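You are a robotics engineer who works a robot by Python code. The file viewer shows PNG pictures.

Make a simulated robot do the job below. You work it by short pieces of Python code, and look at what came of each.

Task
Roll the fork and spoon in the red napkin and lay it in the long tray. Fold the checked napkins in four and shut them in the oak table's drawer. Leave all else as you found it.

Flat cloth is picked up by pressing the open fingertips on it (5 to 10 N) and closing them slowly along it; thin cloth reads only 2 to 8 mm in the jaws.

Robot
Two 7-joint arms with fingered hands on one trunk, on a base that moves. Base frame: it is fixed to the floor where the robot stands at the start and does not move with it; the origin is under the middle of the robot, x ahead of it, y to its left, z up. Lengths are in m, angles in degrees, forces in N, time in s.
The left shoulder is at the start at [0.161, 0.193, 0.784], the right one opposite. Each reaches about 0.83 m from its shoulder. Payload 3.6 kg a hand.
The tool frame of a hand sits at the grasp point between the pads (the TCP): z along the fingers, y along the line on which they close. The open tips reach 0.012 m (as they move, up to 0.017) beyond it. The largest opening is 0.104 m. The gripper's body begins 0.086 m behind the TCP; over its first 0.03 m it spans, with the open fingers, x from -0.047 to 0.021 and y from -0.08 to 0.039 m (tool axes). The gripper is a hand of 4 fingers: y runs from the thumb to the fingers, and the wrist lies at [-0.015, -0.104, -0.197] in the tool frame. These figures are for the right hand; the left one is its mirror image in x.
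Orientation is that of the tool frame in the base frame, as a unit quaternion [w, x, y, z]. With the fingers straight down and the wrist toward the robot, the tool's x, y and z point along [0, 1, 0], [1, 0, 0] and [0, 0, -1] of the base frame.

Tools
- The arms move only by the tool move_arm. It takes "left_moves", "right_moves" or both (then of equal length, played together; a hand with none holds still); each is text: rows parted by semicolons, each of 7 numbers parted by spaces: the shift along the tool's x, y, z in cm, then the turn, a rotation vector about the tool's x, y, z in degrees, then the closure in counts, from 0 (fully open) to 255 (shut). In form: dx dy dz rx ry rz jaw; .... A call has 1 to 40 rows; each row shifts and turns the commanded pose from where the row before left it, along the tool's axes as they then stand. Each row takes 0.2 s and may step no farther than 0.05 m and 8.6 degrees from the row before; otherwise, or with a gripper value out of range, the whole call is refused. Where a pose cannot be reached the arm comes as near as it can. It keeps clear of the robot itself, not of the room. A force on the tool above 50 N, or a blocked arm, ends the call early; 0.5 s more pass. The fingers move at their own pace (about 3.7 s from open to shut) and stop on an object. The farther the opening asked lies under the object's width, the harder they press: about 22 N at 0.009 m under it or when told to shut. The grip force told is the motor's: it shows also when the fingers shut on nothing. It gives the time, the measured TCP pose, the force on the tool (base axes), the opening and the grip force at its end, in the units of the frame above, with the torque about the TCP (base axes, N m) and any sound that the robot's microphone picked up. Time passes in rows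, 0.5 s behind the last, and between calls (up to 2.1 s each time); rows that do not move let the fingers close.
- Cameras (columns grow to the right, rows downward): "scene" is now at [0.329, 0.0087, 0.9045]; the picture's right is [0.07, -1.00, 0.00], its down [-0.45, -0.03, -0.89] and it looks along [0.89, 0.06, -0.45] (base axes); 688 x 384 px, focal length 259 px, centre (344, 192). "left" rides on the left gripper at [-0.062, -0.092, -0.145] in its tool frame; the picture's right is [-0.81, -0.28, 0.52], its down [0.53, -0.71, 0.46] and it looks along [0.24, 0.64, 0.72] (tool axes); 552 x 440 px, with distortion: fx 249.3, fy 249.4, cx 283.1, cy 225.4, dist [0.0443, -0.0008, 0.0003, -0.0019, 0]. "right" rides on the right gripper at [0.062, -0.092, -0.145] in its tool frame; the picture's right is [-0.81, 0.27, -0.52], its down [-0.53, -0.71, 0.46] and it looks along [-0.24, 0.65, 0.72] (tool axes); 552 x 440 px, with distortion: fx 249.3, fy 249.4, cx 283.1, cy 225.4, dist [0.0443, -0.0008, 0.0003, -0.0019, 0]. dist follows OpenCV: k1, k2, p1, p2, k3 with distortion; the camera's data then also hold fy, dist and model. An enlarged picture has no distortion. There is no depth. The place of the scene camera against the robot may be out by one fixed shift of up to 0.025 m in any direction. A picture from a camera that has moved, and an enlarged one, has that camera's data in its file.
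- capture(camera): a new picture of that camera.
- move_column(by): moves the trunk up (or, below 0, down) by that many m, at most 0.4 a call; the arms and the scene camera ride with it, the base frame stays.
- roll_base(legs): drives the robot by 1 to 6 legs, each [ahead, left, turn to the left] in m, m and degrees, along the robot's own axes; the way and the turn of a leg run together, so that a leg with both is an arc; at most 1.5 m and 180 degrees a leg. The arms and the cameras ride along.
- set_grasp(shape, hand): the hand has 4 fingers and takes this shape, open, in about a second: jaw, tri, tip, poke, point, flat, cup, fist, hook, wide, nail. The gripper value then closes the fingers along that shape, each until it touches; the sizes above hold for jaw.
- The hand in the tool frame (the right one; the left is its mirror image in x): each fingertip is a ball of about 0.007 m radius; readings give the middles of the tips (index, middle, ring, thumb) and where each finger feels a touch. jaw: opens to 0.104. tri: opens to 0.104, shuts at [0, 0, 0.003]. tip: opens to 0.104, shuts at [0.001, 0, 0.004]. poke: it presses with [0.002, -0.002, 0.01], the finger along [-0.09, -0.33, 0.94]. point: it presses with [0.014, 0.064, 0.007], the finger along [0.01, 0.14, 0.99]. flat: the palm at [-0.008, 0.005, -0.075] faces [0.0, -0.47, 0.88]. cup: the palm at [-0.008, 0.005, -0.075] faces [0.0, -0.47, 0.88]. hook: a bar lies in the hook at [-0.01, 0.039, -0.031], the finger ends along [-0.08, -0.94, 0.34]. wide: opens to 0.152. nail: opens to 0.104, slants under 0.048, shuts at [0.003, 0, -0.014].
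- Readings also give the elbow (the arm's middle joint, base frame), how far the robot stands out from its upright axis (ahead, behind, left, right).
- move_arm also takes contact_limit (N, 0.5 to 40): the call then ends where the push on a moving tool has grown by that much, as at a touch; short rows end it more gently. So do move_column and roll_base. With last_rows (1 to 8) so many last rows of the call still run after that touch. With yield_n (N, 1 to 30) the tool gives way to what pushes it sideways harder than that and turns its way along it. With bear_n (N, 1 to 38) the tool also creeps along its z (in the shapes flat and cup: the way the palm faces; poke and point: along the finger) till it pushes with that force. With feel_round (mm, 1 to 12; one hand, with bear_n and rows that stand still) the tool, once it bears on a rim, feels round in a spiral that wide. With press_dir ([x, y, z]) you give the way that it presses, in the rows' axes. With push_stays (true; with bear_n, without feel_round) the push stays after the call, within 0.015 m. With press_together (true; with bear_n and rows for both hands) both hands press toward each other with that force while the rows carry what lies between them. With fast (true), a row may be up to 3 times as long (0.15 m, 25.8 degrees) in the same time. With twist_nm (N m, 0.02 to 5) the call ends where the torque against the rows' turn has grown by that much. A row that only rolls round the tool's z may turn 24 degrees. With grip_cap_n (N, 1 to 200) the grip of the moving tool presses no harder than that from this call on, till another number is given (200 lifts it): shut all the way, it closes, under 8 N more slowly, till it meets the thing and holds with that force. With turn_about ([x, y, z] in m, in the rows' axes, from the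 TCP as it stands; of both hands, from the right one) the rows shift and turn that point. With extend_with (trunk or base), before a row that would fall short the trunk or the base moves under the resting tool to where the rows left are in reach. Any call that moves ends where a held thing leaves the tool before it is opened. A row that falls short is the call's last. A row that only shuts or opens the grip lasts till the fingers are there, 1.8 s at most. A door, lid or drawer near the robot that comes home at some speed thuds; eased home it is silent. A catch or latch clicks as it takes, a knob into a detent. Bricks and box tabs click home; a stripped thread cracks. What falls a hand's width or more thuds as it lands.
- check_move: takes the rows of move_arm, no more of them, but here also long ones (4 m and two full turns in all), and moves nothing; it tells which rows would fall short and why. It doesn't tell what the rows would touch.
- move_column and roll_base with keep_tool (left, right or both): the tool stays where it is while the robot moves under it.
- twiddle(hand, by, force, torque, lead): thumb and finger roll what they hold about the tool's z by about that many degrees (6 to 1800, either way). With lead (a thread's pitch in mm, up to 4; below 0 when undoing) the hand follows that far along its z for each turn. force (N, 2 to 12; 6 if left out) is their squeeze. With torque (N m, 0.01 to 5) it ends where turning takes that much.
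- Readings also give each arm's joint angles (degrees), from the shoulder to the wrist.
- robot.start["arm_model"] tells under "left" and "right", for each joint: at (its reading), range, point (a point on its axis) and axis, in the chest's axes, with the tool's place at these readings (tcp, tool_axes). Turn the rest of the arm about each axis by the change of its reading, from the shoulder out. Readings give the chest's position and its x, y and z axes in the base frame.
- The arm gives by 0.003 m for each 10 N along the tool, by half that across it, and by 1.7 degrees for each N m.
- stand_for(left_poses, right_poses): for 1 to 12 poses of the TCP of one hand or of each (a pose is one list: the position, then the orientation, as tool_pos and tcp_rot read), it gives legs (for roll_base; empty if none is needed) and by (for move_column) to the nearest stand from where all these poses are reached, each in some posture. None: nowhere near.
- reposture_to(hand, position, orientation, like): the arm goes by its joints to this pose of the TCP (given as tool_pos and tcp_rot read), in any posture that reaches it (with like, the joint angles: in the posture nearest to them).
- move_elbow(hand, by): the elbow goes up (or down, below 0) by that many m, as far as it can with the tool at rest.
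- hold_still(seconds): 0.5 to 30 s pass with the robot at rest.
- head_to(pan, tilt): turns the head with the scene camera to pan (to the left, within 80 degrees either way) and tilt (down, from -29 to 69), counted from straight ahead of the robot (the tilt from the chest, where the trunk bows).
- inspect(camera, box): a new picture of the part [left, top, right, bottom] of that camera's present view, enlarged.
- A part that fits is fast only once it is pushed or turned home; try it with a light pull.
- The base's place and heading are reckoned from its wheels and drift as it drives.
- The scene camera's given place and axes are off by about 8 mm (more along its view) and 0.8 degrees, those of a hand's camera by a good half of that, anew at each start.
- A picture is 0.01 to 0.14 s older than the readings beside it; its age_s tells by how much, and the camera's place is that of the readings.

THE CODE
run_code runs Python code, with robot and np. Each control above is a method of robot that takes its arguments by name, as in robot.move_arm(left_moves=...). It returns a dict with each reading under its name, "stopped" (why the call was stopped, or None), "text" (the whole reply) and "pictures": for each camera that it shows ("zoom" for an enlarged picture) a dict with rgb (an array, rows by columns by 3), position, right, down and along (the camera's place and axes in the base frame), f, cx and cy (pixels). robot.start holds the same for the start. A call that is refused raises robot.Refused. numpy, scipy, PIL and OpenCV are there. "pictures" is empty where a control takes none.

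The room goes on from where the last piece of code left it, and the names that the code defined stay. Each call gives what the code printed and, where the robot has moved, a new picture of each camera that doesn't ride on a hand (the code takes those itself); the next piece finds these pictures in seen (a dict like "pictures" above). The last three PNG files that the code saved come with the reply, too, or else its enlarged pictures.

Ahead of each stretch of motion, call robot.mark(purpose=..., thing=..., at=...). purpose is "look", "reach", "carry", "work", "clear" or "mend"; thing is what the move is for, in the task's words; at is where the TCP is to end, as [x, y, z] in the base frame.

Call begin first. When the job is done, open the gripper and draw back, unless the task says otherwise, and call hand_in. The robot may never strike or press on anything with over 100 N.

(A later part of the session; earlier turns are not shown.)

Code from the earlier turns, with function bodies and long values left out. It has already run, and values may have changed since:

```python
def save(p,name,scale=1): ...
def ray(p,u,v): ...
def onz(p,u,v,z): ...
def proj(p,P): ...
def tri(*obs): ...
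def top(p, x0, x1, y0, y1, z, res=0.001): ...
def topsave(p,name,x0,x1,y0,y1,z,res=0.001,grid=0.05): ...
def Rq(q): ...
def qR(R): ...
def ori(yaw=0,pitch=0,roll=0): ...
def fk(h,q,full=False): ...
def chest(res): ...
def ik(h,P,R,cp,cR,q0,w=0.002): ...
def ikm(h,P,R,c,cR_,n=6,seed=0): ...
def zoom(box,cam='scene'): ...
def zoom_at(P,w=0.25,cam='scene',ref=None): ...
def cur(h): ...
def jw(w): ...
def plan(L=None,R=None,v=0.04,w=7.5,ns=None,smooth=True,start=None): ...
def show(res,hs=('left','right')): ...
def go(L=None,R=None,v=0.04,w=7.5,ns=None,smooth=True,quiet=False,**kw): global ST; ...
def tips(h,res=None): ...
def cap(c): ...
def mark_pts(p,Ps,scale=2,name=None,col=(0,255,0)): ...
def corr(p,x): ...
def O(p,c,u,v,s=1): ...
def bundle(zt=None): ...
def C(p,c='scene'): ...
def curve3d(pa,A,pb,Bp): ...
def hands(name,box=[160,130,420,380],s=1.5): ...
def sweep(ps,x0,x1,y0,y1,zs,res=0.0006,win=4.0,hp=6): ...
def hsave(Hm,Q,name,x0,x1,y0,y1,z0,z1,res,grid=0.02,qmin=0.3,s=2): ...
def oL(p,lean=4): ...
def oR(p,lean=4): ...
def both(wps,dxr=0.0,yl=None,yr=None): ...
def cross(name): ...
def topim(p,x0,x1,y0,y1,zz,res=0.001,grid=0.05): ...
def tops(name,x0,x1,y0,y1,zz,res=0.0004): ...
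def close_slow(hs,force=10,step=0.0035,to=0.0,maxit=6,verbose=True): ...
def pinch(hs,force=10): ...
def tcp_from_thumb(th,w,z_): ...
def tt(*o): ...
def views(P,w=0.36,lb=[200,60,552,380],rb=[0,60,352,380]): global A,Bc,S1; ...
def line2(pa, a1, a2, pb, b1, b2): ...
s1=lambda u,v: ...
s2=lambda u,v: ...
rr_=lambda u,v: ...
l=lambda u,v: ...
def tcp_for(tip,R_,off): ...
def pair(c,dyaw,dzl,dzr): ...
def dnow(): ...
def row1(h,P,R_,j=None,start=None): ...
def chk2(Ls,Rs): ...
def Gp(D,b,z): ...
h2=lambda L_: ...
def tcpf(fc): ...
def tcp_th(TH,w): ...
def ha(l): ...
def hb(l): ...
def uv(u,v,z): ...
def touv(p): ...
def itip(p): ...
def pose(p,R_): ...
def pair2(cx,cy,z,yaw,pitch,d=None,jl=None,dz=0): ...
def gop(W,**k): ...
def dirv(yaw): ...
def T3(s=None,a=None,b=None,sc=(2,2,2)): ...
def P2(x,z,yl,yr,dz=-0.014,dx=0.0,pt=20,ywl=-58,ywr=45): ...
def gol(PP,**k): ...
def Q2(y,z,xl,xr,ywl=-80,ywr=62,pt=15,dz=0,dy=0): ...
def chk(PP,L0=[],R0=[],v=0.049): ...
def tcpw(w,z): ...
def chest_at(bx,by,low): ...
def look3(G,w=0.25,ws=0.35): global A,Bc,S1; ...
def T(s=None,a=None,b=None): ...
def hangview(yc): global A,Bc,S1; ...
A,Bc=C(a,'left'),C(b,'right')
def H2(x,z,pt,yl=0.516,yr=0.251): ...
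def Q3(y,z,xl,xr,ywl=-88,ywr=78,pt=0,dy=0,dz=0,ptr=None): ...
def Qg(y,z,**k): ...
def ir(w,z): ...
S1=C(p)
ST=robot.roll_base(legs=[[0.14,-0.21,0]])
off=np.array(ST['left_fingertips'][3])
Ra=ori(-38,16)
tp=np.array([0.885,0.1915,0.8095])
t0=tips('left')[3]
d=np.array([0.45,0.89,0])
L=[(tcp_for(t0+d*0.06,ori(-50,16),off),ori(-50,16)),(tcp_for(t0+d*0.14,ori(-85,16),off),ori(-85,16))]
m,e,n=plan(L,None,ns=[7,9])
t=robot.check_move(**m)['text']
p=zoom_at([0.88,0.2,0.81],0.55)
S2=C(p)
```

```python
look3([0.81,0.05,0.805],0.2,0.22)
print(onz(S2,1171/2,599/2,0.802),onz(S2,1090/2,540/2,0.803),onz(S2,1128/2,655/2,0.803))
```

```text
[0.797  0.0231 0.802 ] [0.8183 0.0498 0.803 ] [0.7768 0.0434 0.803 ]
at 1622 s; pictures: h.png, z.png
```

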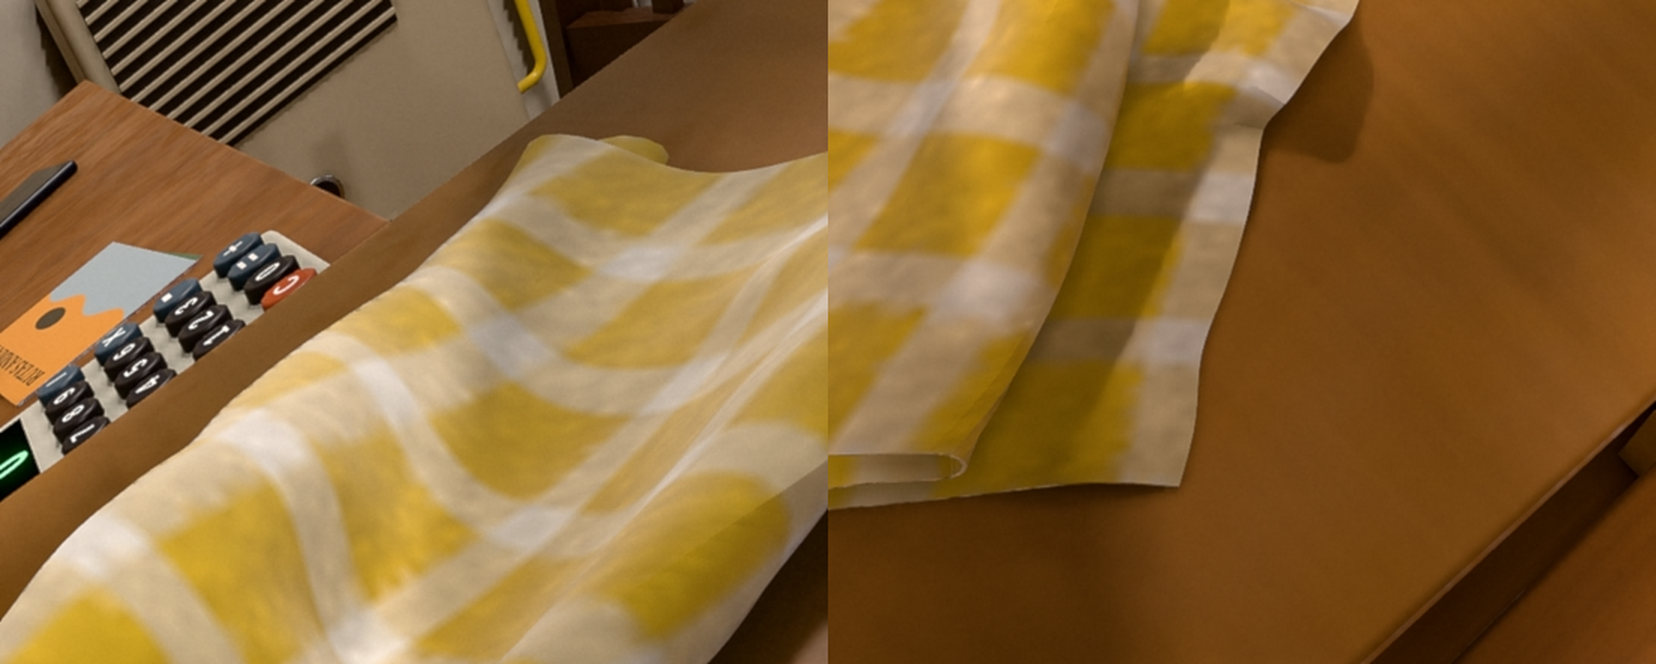

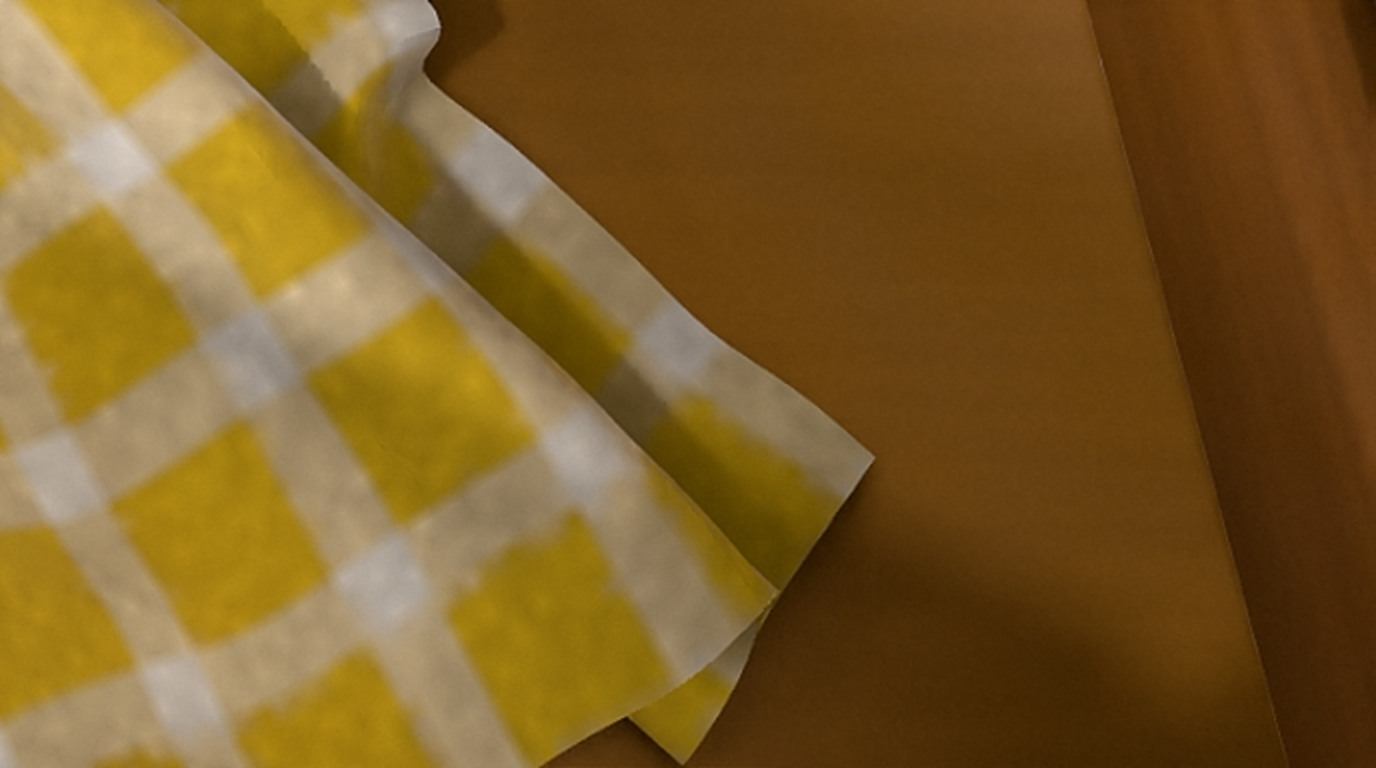

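```python
print(T(s=(874,458),b=(1180,486)),T(s=(778,593),b=(965,465)),T(s=(430,78),b=(1263,128)))
yw=56; th=np.array([0.7958,0.0368,0.8165]); P=th+dirv(yw)*0.0285
Rr=ori(yw,-0.3)
R=[(P+[0.005,-0.03,0.08],ori(48,4),jw(0.042)),(P+[0,0,0.004],Rr,None)]
m,e,n=plan(None,R,ns=[6,4]); t=robot.check_move(**m)['text']; print(t[:400])
if 'every row' in t[:30]:
    robot.mark(purpose='reach',thing='yellow checked napkin',at=list(P))
    r=go(R=R,ns=[6,4]); print(tips('right'))
    look3([0.81,0.06,0.805],0.2,0.25)
```

```text
([0.7974, 0.0219, 0.7992], [0.0003, 0.0003]) ([0.7722, 0.0462, 0.8145], [0.0006, 0.0006]) ([0.8593, 0.0875, 0.8061], [0.0006, 0.0006])
every row is in reach
right fingertips at the last pose, as now bent (base frame): [[0.822, 0.088, 0.816], [0.836, 0.078, 0.816], [0.851, 0.07, 0.82], [0.796, 0.038, 0.818]]
t 1625.4 stopped: None
right [0.8115, 0.061, 0.8205] ypr [56.1 -0.4 -0.2] F [0.3, -0.8, -0.1] w 0.0407 g 0.2 q [50, 63, -77, 119, 44, -33, 8]
  > left_touch: [-, -, -, [-0.0046, -0.0326, 0.0127]]
  > right joints allow a turn about the tool's z of: [130.0, -230.0]
  > stops so far: 1, the hardest at 62 N
[[0.8225 0.0872 0.8156]
 [0.8362 0.0775 0.8166]
 [0.8513 0.0699 0.8204]
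 [0.7957 0.0381 0.8178]]
at 1625 s; pictures: scene, h.png, z.png
```

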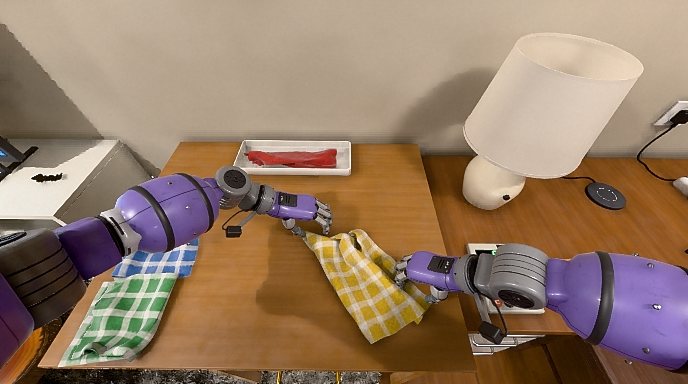

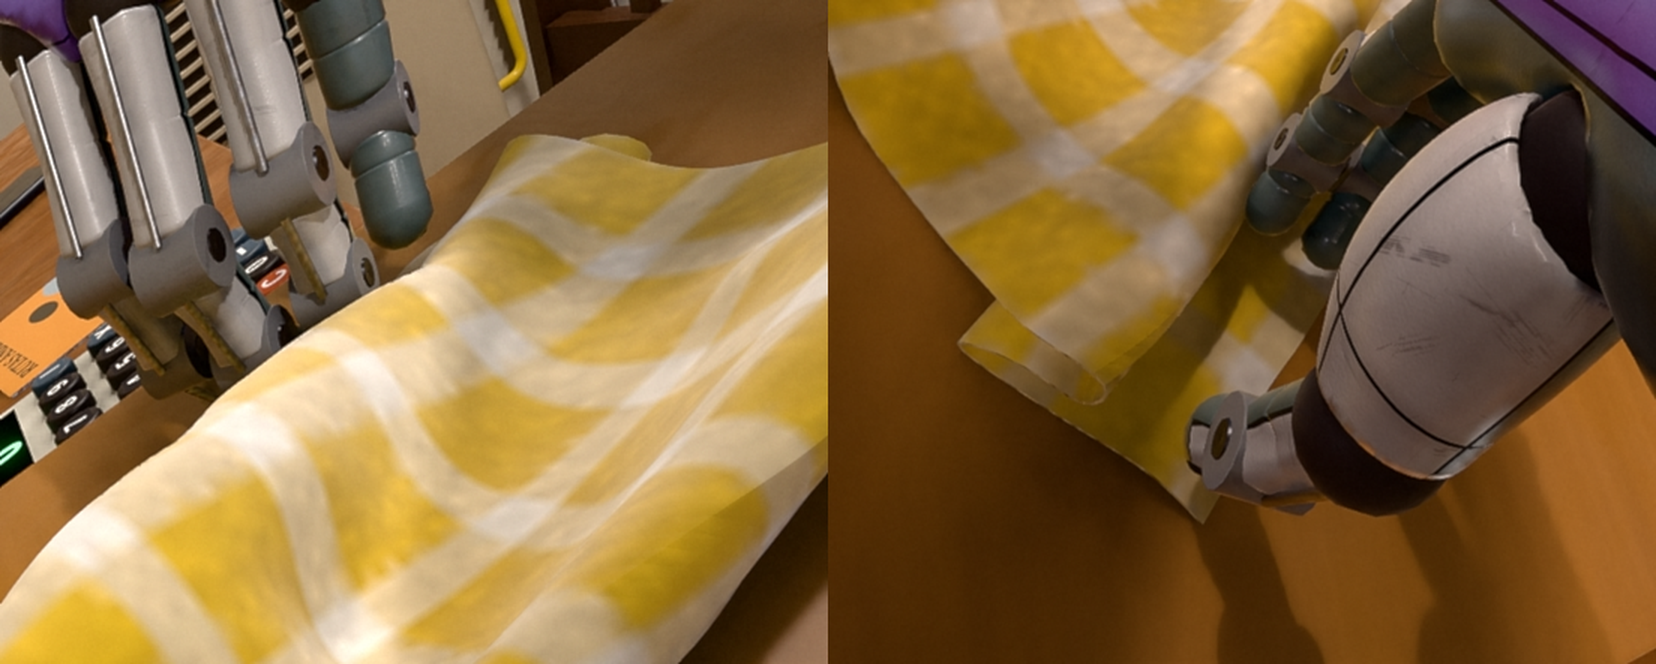

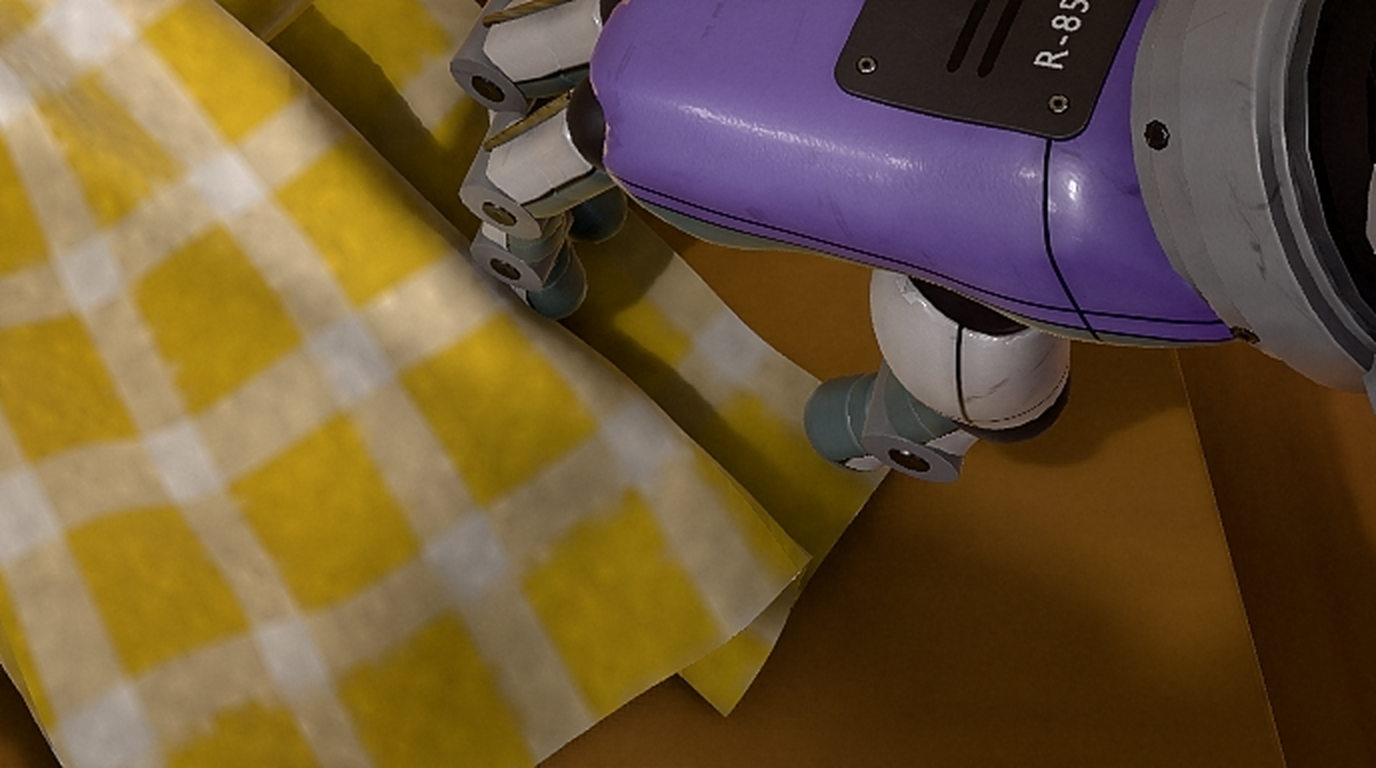

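```python
robot.mark(purpose='work',thing='yellow checked napkin',at=[0.811,0.058,0.812])
r=go(R=[([0.8113,0.0585,0.8155],None)],ns=[2],quiet=True)
r=pinch(['right'],7.5)
look3([0.81,0.06,0.805],0.2,0.25)
```

```text
t 1632.5 stopped: None
right [0.8119, 0.0603, 0.8116] ypr [56.2  0.  -0.1] F [-0.8, -0.2, 8.3] w 0.0042 g 21.7 q [50, 63, -78, 117, 44, -32, 7]
  > left_mean force: [1.36, -0.3, 7.52]
  > left_touch: [-, -, -, [-0.0042, -0.0311, 0.0117]]
  > right_mean force: [0.38, -0.49, 7.72]
  > right joints allow a turn about the tool's z of: [140.0, -230.0]
  > stops so far: 1, the hardest at 62 N
[[0.0048, 0.0093, 0.0032], [-0.0098, 0.0058, 0.0014], [-0.0279, 0.0063, 0.001], [-0.0017, -0.0009, -0.0005]]
at 1633 s; pictures: scene, h.png, z.png
```

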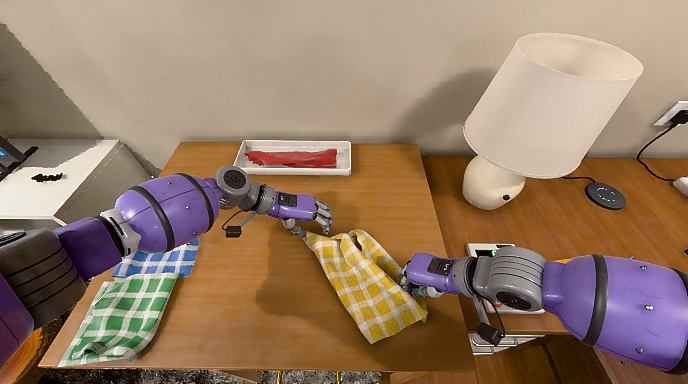

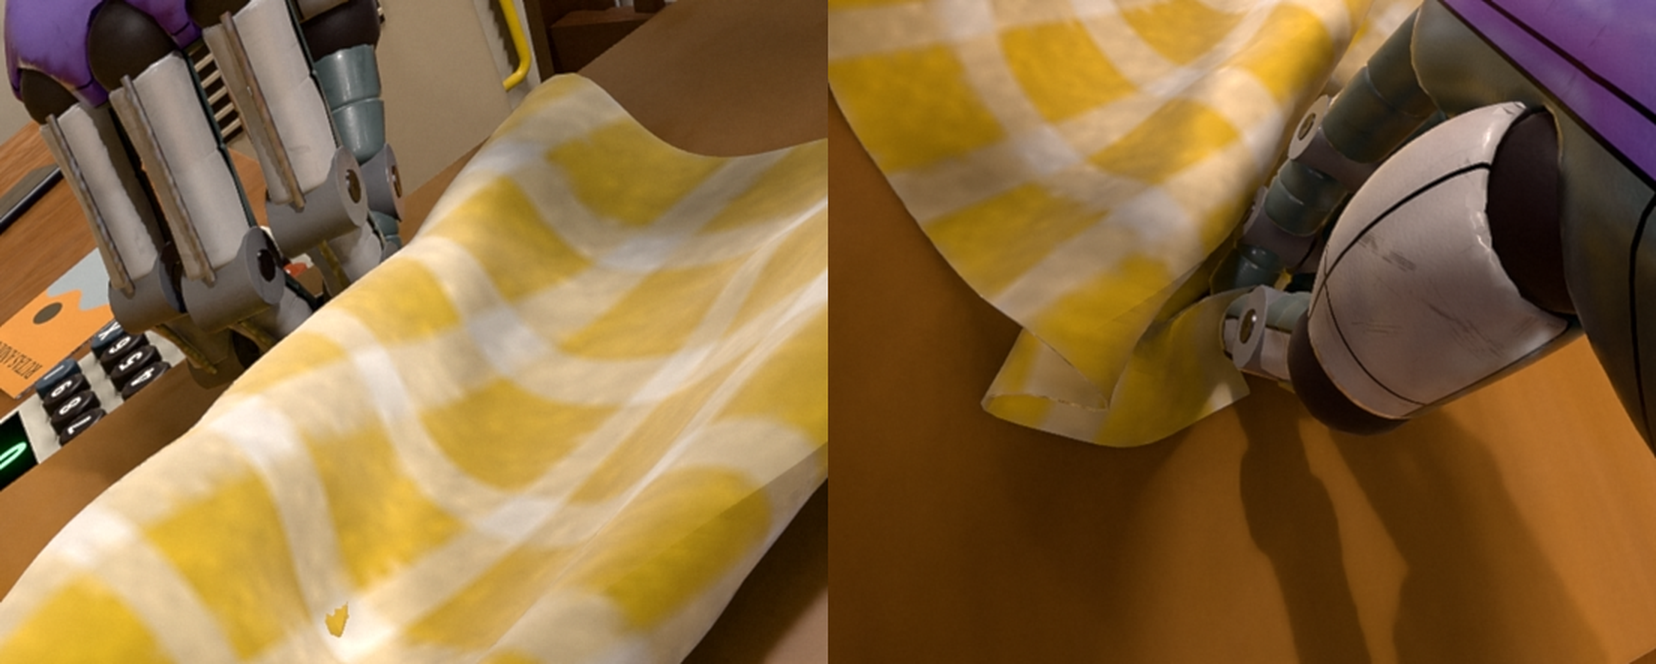

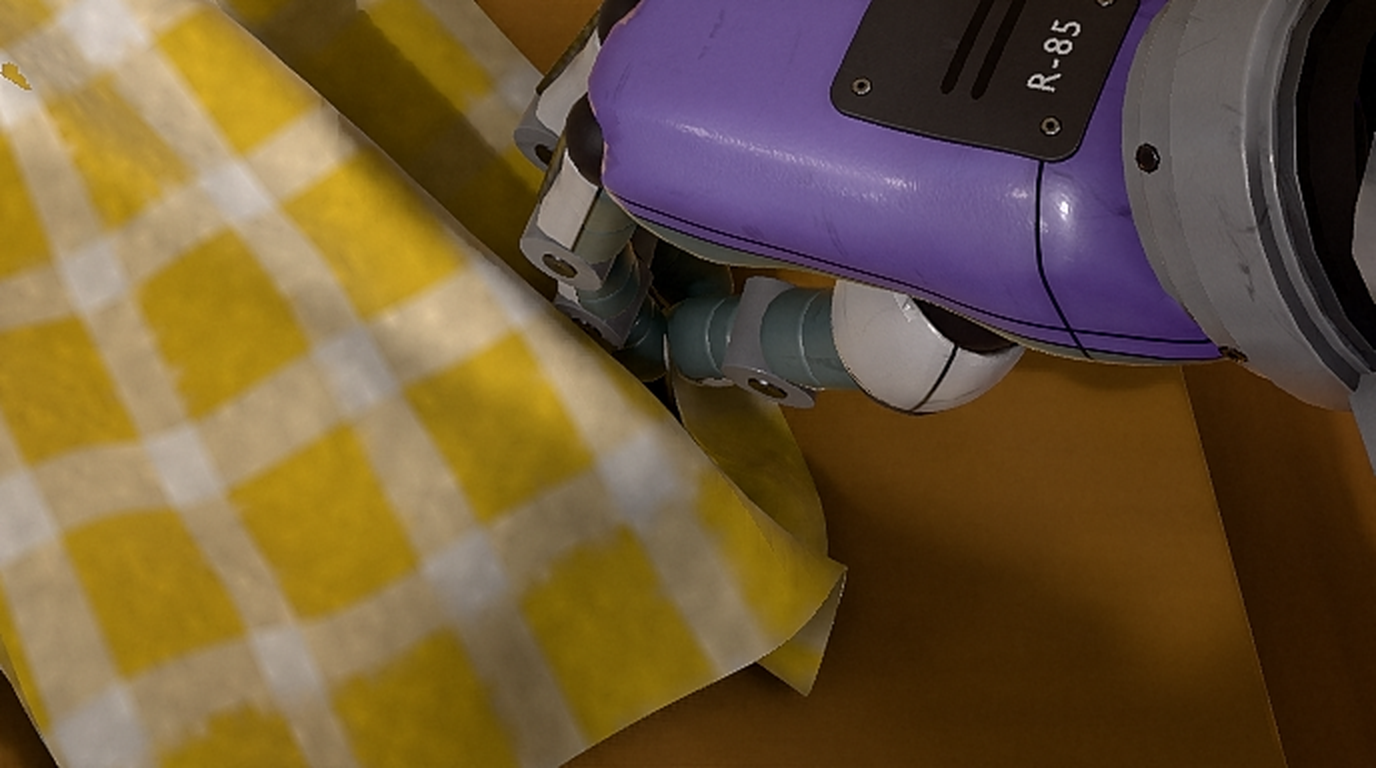

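```python
robot.mark(purpose='work',thing='yellow checked napkin',at=[0.815,0.055,0.87])
pr,rr=cur('right'); pl,rl=cur('left')
r=go(R=[([pr[0],pr[1],0.8245],None)],ns=[4],grip_cap_n=20,smooth=False)
print(ST['right_fingertips'])
if not r['stopped'] and ST['right_gripper_width']>0.002:
    r=gol([((pl+[0.005,0.03,0.03],None,None),([0.815,0.052,0.845],ori(56,3),None)),(([0.93,0.42,0.92],ori(-75,20),jw(0.05)),([0.82,0.055,0.88],ori(54,8),None))],ns=[3,4])
    print(ST['right_fingertips'])
look3([0.83,0.10,0.83],0.3,0.5)
```

```text
t 1633.8 stopped: None
right [0.8114, 0.059, 0.8208] ypr [56.1 -0.4 -0.2] F [-0.3, -0.6, 0.0] w 0.0032 g 20.1 q [50, 64, -77, 119, 44, -33, 7]
  > left_touch: [-, -, -, [-0.0045, -0.0317, 0.0114]]
  > right joints allow a turn about the tool's z of: [130.0, -230.0]
  > stops so far: 1, the hardest at 62 N
[[0.005, 0.0086, 0.0047], [-0.0108, 0.0046, 0.0013], [-0.028, 0.0055, -0.0008], [-0.0013, 0.0002, -0.0004]]
t 1635.7 stopped: None
left [0.929, 0.4194, 0.9163] ypr [-75.1  20.2   0.1] F [0.4, 0.3, 0.3] w 0.0489 g 0.1 q [61, 63, -65, 88, 132, -49, -85]
right [0.8198, 0.0552, 0.8796] ypr [53.8  7.9  0.4] F [0.2, -1.0, -0.2] w 0.0032 g 20.1 q [50, 72, -74, 126, 47, -26, 9]
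  > left joints allow a turn about the tool's z of: [130.0, -30.0]
  > right joints allow a turn about the tool's z of: [130.0, 0.0]
  > stops so far: 1, the hardest at 62 N
[[0.005, 0.0086, 0.0047], [-0.0108, 0.0046, 0.0013], [-0.028, 0.0055, -0.0008], [-0.0013, 0.0002, -0.0004]]
at 1636 s; pictures: scene, h.png, z.png
```

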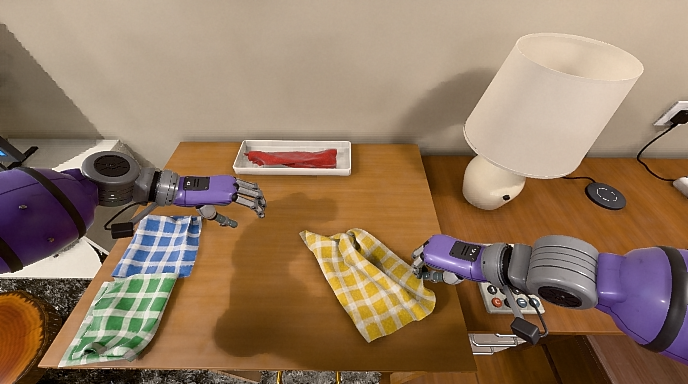

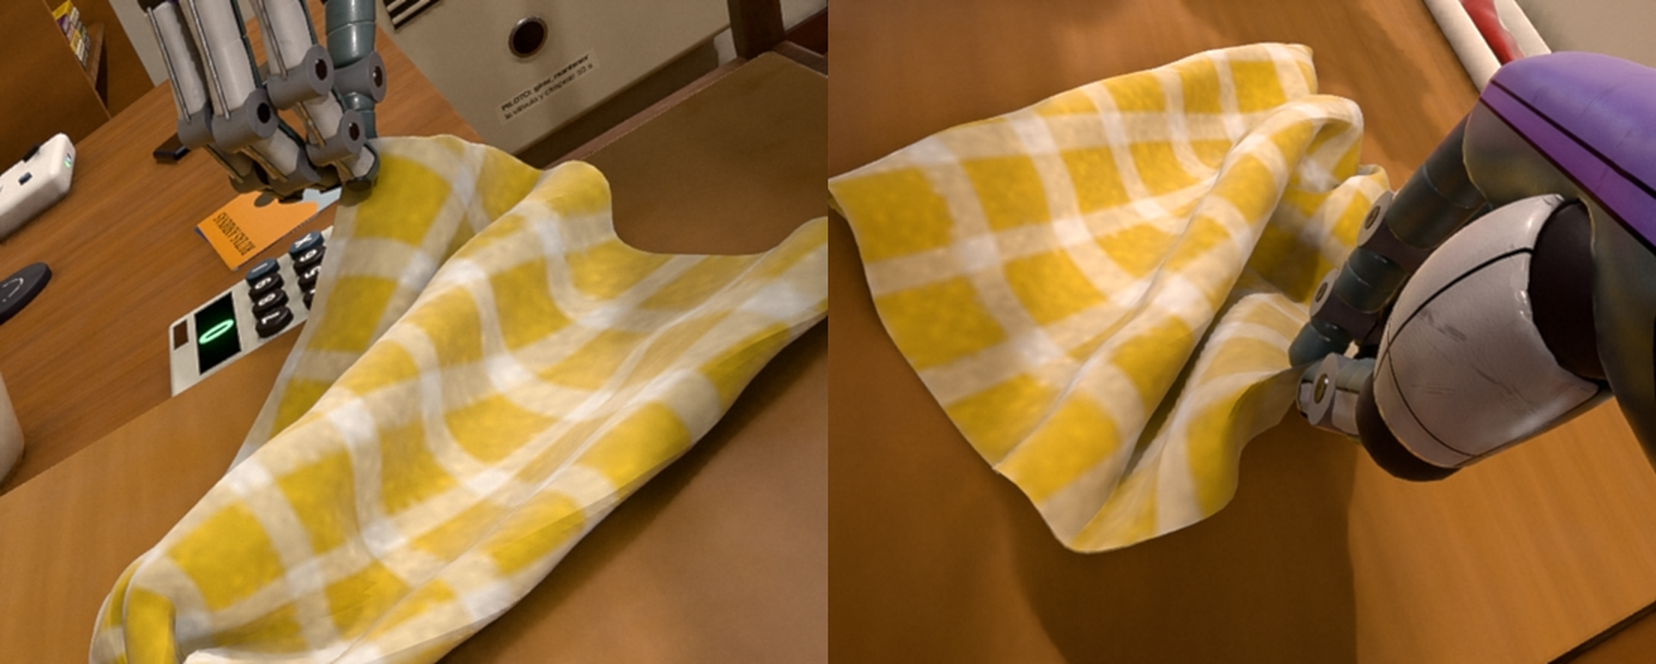

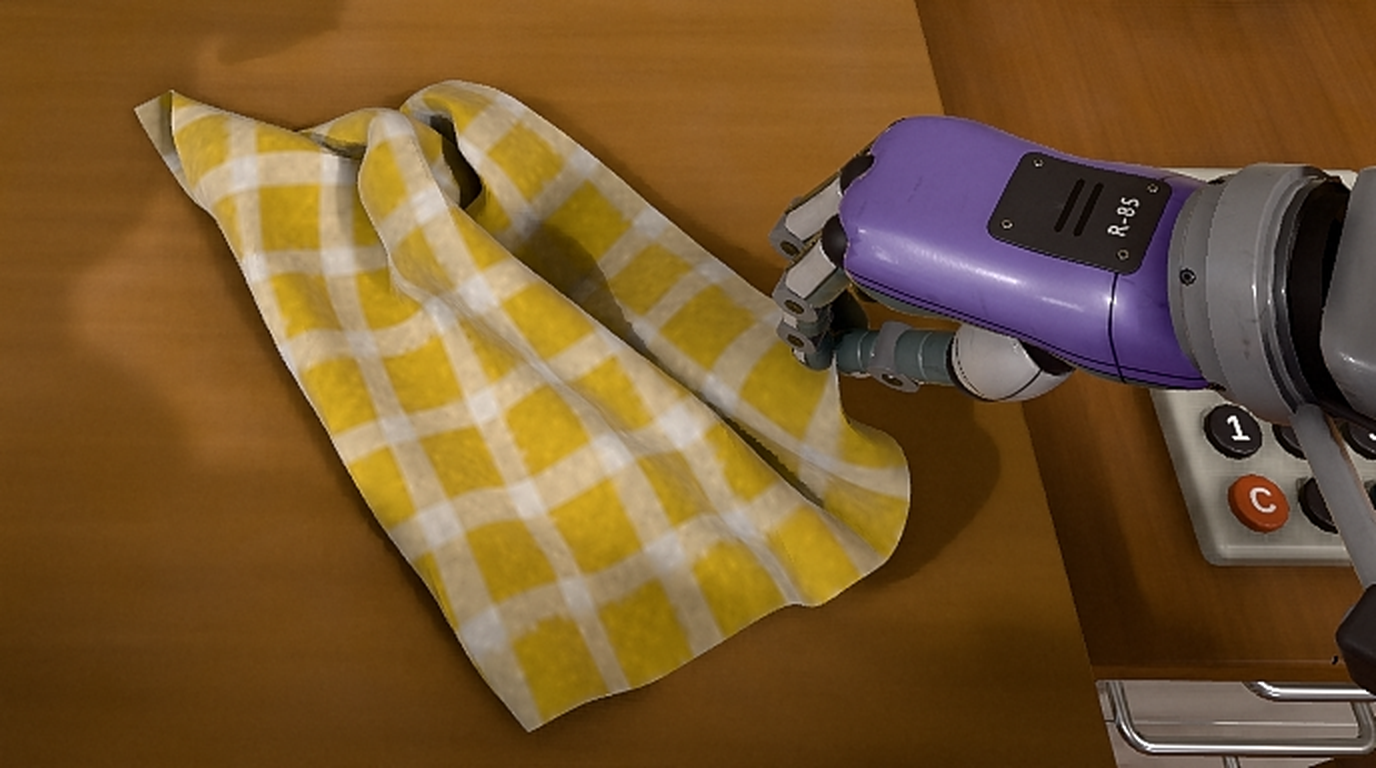

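```python
R=[([0.87,0.09,0.98],ori(50,18),None),([0.93,0.15,1.10],ori(48,28),None),([0.96,0.18,1.225],ori(45,38),None)]
L=[([0.92,0.46,0.95],ori(-72,26),None),([0.91,0.49,0.99],ori(-70,33),None),([0.90,0.50,1.02],ori(-68,40),None)]
m,e,n=plan(L,R,ns=[5,6,6]); t=robot.check_move(**m)['text']; print(t[:400])
if 'every row' in t[:30]:
    robot.mark(purpose='work',thing='yellow checked napkin',at=[0.96,0.18,1.225])
    r=go(L=L,R=R,ns=[5,6,6]); print(ST['right_fingertips'])
    look3([0.95,0.19,1.0],0.6,0.8)
```

```text
every row is in reach
left fingertips at the last pose, as now bent (base frame): [[0.905, 0.473, 1.037], [0.92, 0.479, 1.037], [0.936, 0.487, 1.04], [0.891, 0.522, 0.996]]
right fingertips at the last pose, as now bent (base frame): [[0.961, 0.19, 1.228], [0.969, 0.175, 1.228], [0.981, 0.163, 1.229], [0.959, 0.179, 1.226]]
t 1640.0 stopped: None
left [0.9, 0.5006, 1.0193] ypr [-67.7  40.   -0.5] F [0.4, 0.4, 0.3] w 0.0489 g 0.1 q [39, 78, -42, 89, 165, -59, -104]
right [0.9584, 0.18, 1.2263] ypr [45.6 38.3 -0.6] F [0.3, -0.8, -0.4] w 0.0032 g 19.7 q [81, 52, -49, 130, 53, -48, 34]
  > left joints allow a turn about the tool's z of: [120.0, -60.0]
  > right joints allow a turn about the tool's z of: [130.0, -200.0]
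  > stops so far: 1, the hardest at 62 N
[[0.0051, 0.0098, 0.0047], [-0.0108, 0.0046, 0.0013], [-0.028, 0.0055, -0.0008], [-0.0013, 0.0002, -0.0004]]
at 1640 s; pictures: scene, h.png, z.png
```

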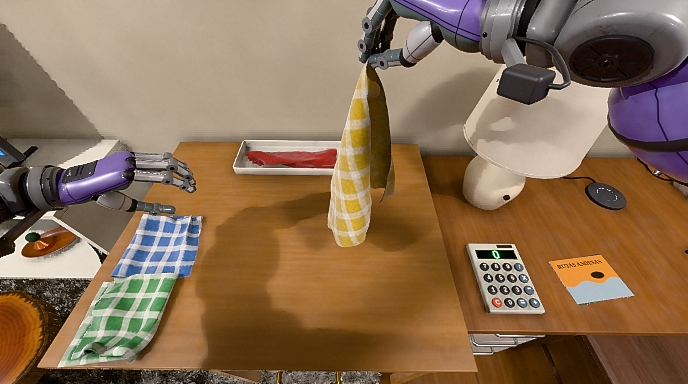

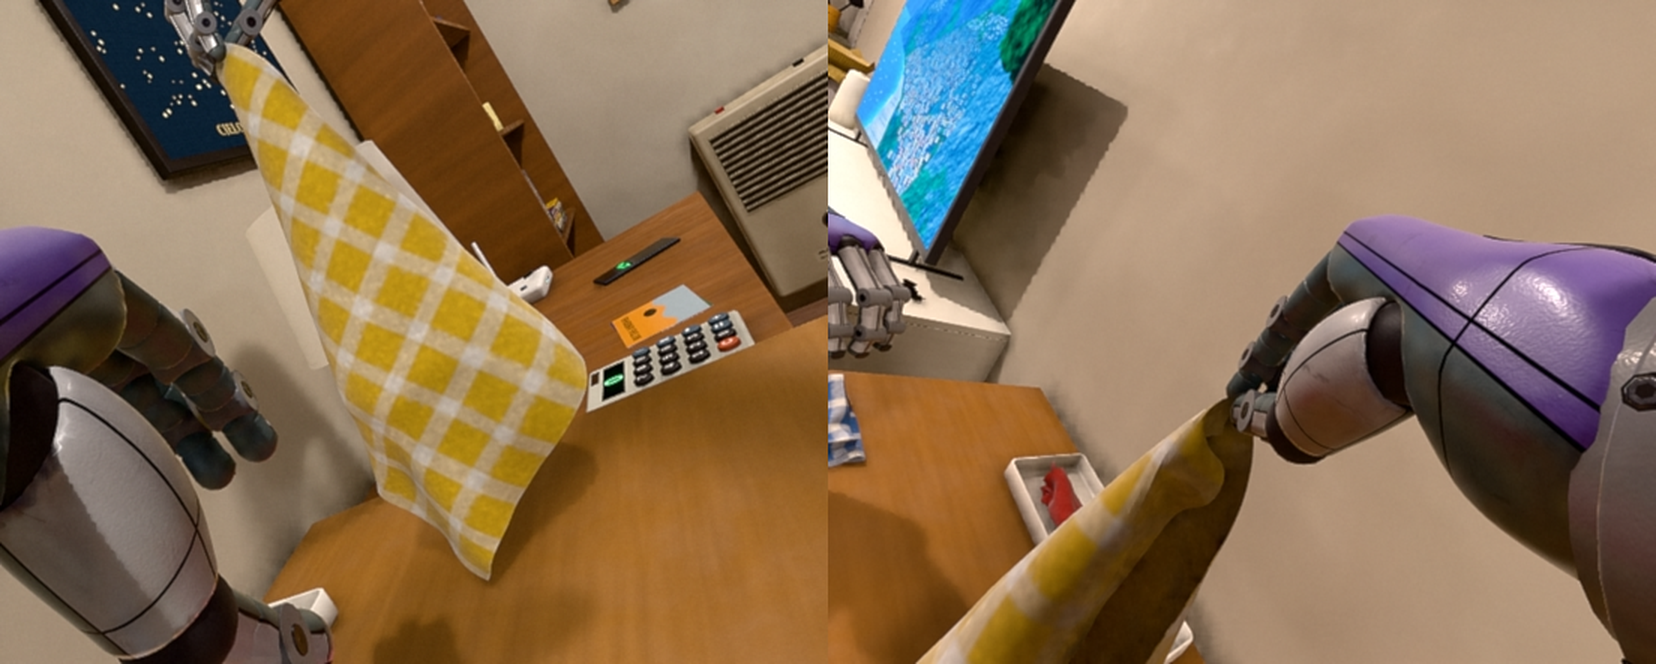

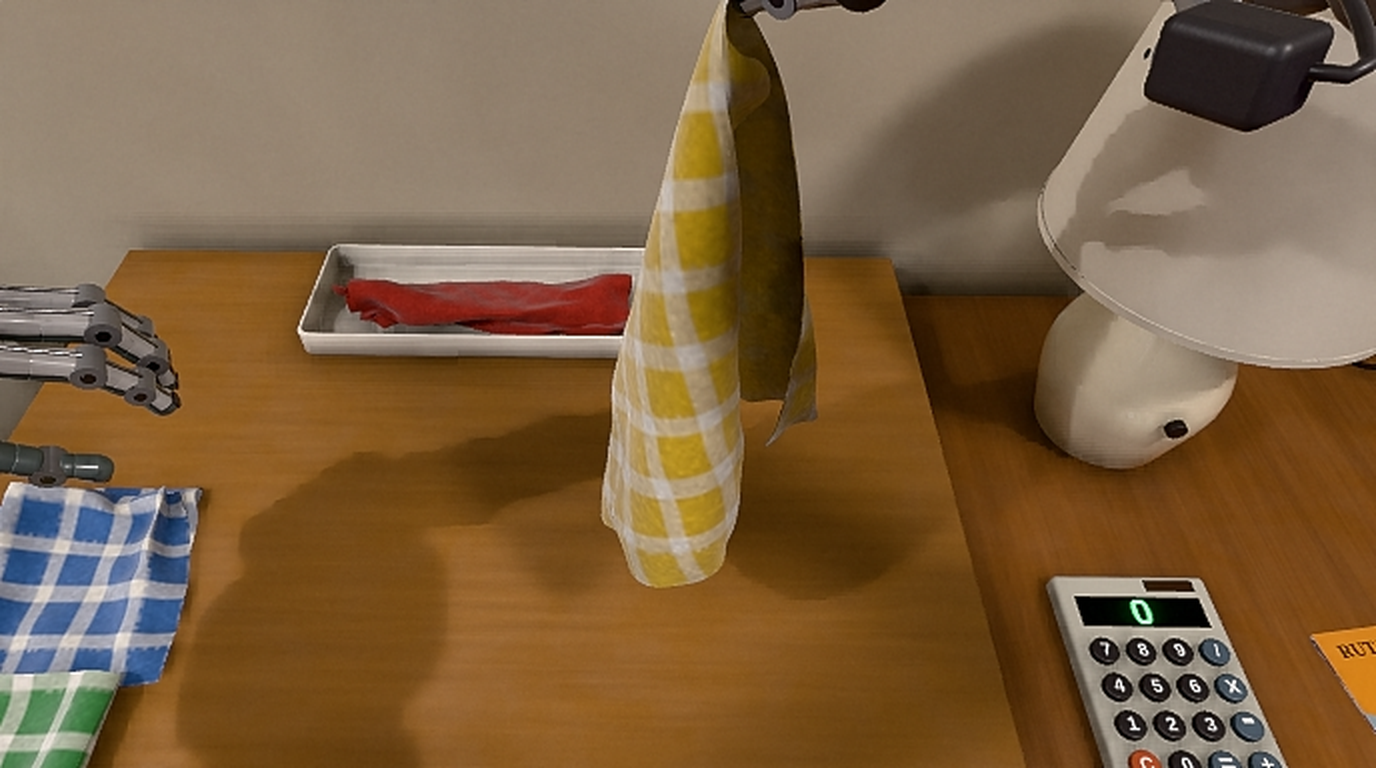

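```python
print(S1['position'])
print('bottom',T(s=(604,520),a=(489,578)))
print('nearfold',T(s=(722,570),a=(585,372)))
print('farfold',T(s=(745,400),a=(380,495)))
b=zoom([0,220,330,440],'right'); save(b,'b.png',2); Bc=C(b,'right')
a=zoom_at([0.97,0.16,0.95],0.35); save(a,'z.png',2); S1=C(a)
```

```text
[0.625  0.2131 1.3706]
bottom ([0.9744, 0.2538, 0.8271], [0.0069, 0.0069])
nearfold ([0.8758, 0.1719, 0.9117], [0.0015, 0.0015])
farfold ([1.0713, 0.1446, 0.8674], [0.0138, 0.0138])
at 1643 s; pictures: b.png, z.png
```

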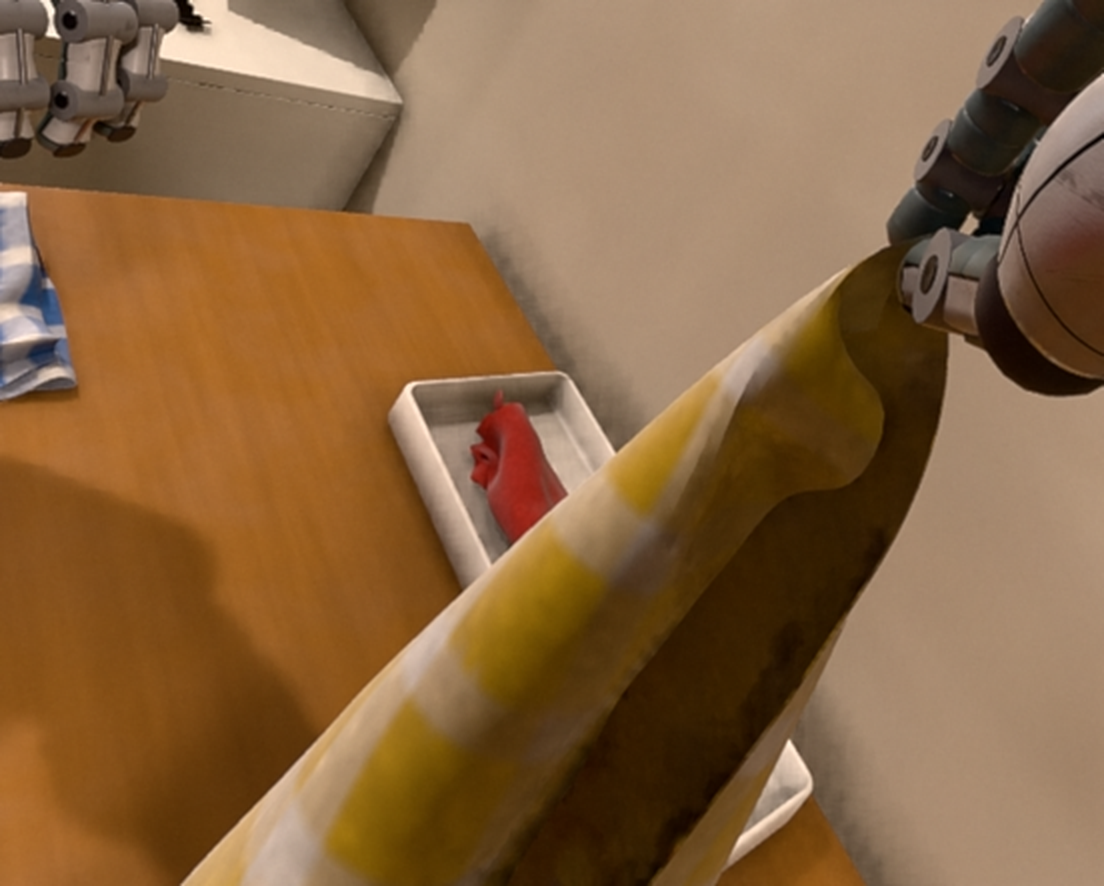

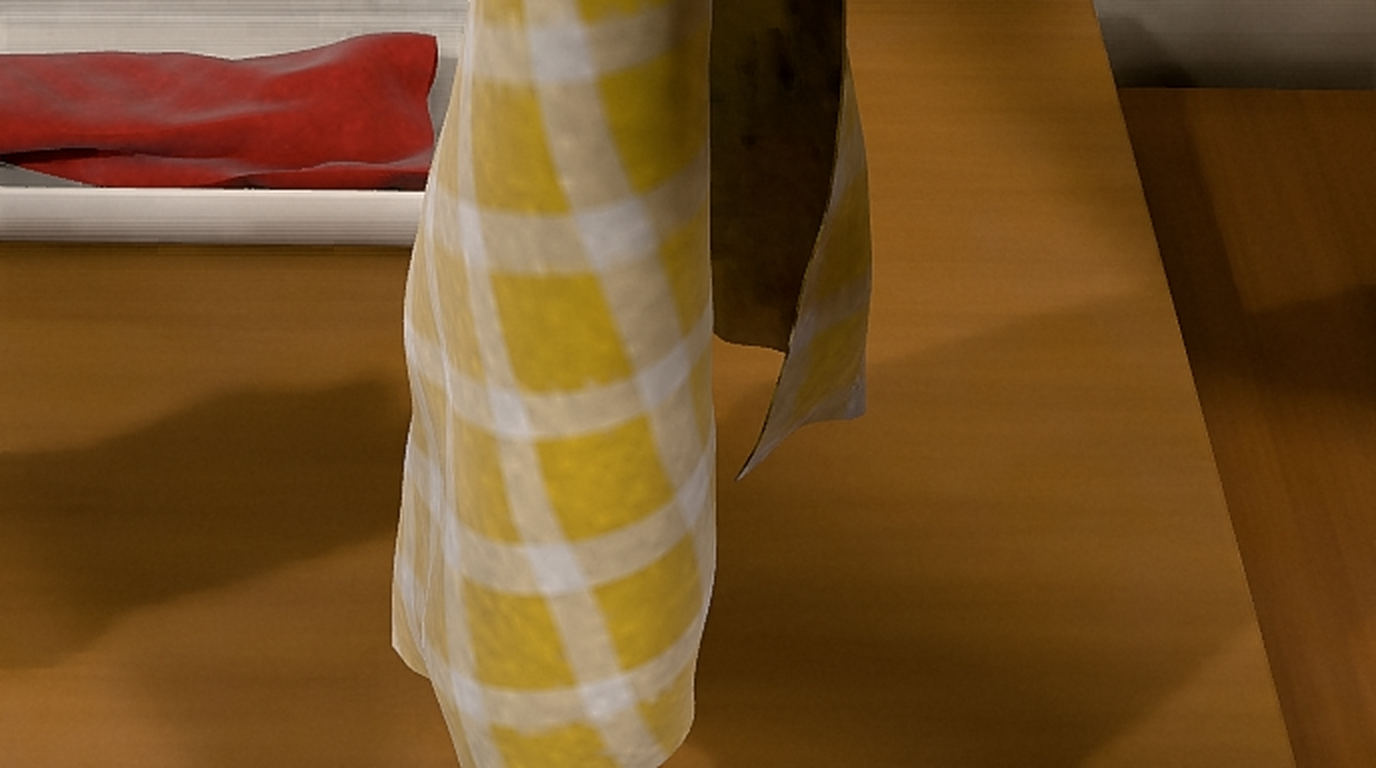

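```python
robot.mark(purpose='carry',thing='yellow checked napkin',at=[0.77,0.07,1.235])
ST=robot.roll_base(legs=[[-0.16,0,0]]); show(ST,['left','right'])
R=[([0.77,0.07,1.235],ori(12,38),None)]
L=[([0.76,0.50,1.0],ori(-70,35),None)]
m,e,n=plan(L,R,ns=[8]); t=robot.check_move(**m)['text']; print(t[:400])
if 'every row' in t[:30]:
    r=go(L=L,R=R,ns=[8]); print(ST['right_fingertips'])
    look3([0.77,0.08,0.95],0.45,0.55)
```

```text
t 1645.2 stopped: None
left [0.7412, 0.5009, 1.019] ypr [-67.4  40.   -0.5] F [0.6, 0.6, 0.5] w 0.0489 g 0.0 q [39, 78, -42, 89, 165, -59, -104]
right [0.8008, 0.1805, 1.2256] ypr [45.6 38.1 -0.4] F [0.4, -0.6, -0.2] w 0.0032 g 20.2 q [81, 52, -49, 130, 53, -48, 34]
  > stops so far: 1, the hardest at 62 N
right hand would fall short: row 6, 7, 8 (row 6: joint 4 at its end (1 is at the shoulder); short by 0.008 m and 2.0 degrees; the last pose is in reach with the trunk moved by -0.1 m; with extend_with the robot looks for a place from which the rows are in reach)
left fingertips at the last pose, as now bent (base frame): [[0.764, 0.47, 1.015], [0.78, 0.476, 1.015], [0.795, 0.483, 1.019], [0.751, 0
at 1645 s; pictures: scene
```

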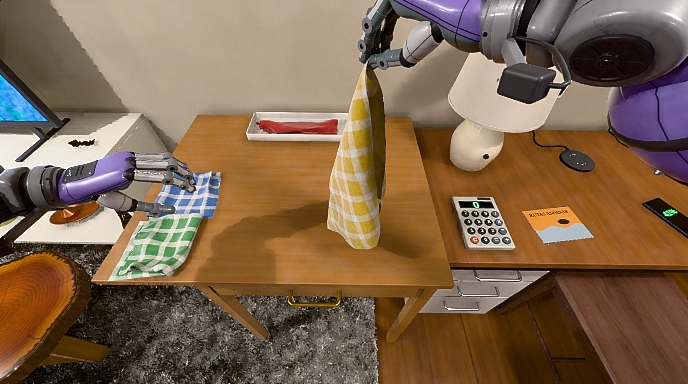

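```python
look3([0.80,0.18,0.98],0.5,0.6)
for P,yw,pt in [([0.80,0.07,1.235],12,30),([0.80,0.07,1.235],12,22),([0.82,0.07,1.235],10,30),([0.80,0.05,1.235],15,38),([0.78,0.05,1.235],15,20)]:
    m,e,n=plan(None,[(P,ori(yw,pt),None)],ns=[8]); print(P,yw,pt,robot.check_move(**m)['text'][:150])
```

```text
[0.8, 0.07, 1.235] 12 30 every row is in reach
right fingertips at the last pose, as now bent (base frame): [[0.808, 0.077, 1.237], [0.806, 0.06, 1.237], [0.809, 0.043, 1.238]
[0.8, 0.07, 1.235] 12 22 every row is in reach
right fingertips at the last pose, as now bent (base frame): [[0.808, 0.077, 1.235], [0.806, 0.06, 1.236], [0.809, 0.043, 1.237]
[0.82, 0.07, 1.235] 10 30 every row is in reach
right fingertips at the last pose, as now bent (base frame): [[0.829, 0.076, 1.237], [0.826, 0.06, 1.237], [0.828, 0.043, 1.238]
[0.8, 0.05, 1.235] 15 38 every row is in reach
right fingertips at the last pose, as now bent (base frame): [[0.808, 0.057, 1.238], [0.806, 0.04, 1.237], [0.81, 0.023, 1.238],
[0.78, 0.05, 1.235] 15 20 every row is in reach
right fingertips at the last pose, as now bent (base frame): [[0.788, 0.057, 1.235], [0.787, 0.04, 1.236], [0.791, 0.024, 1.237]
at 1649 s; pictures: scene, h.png, z.png
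```

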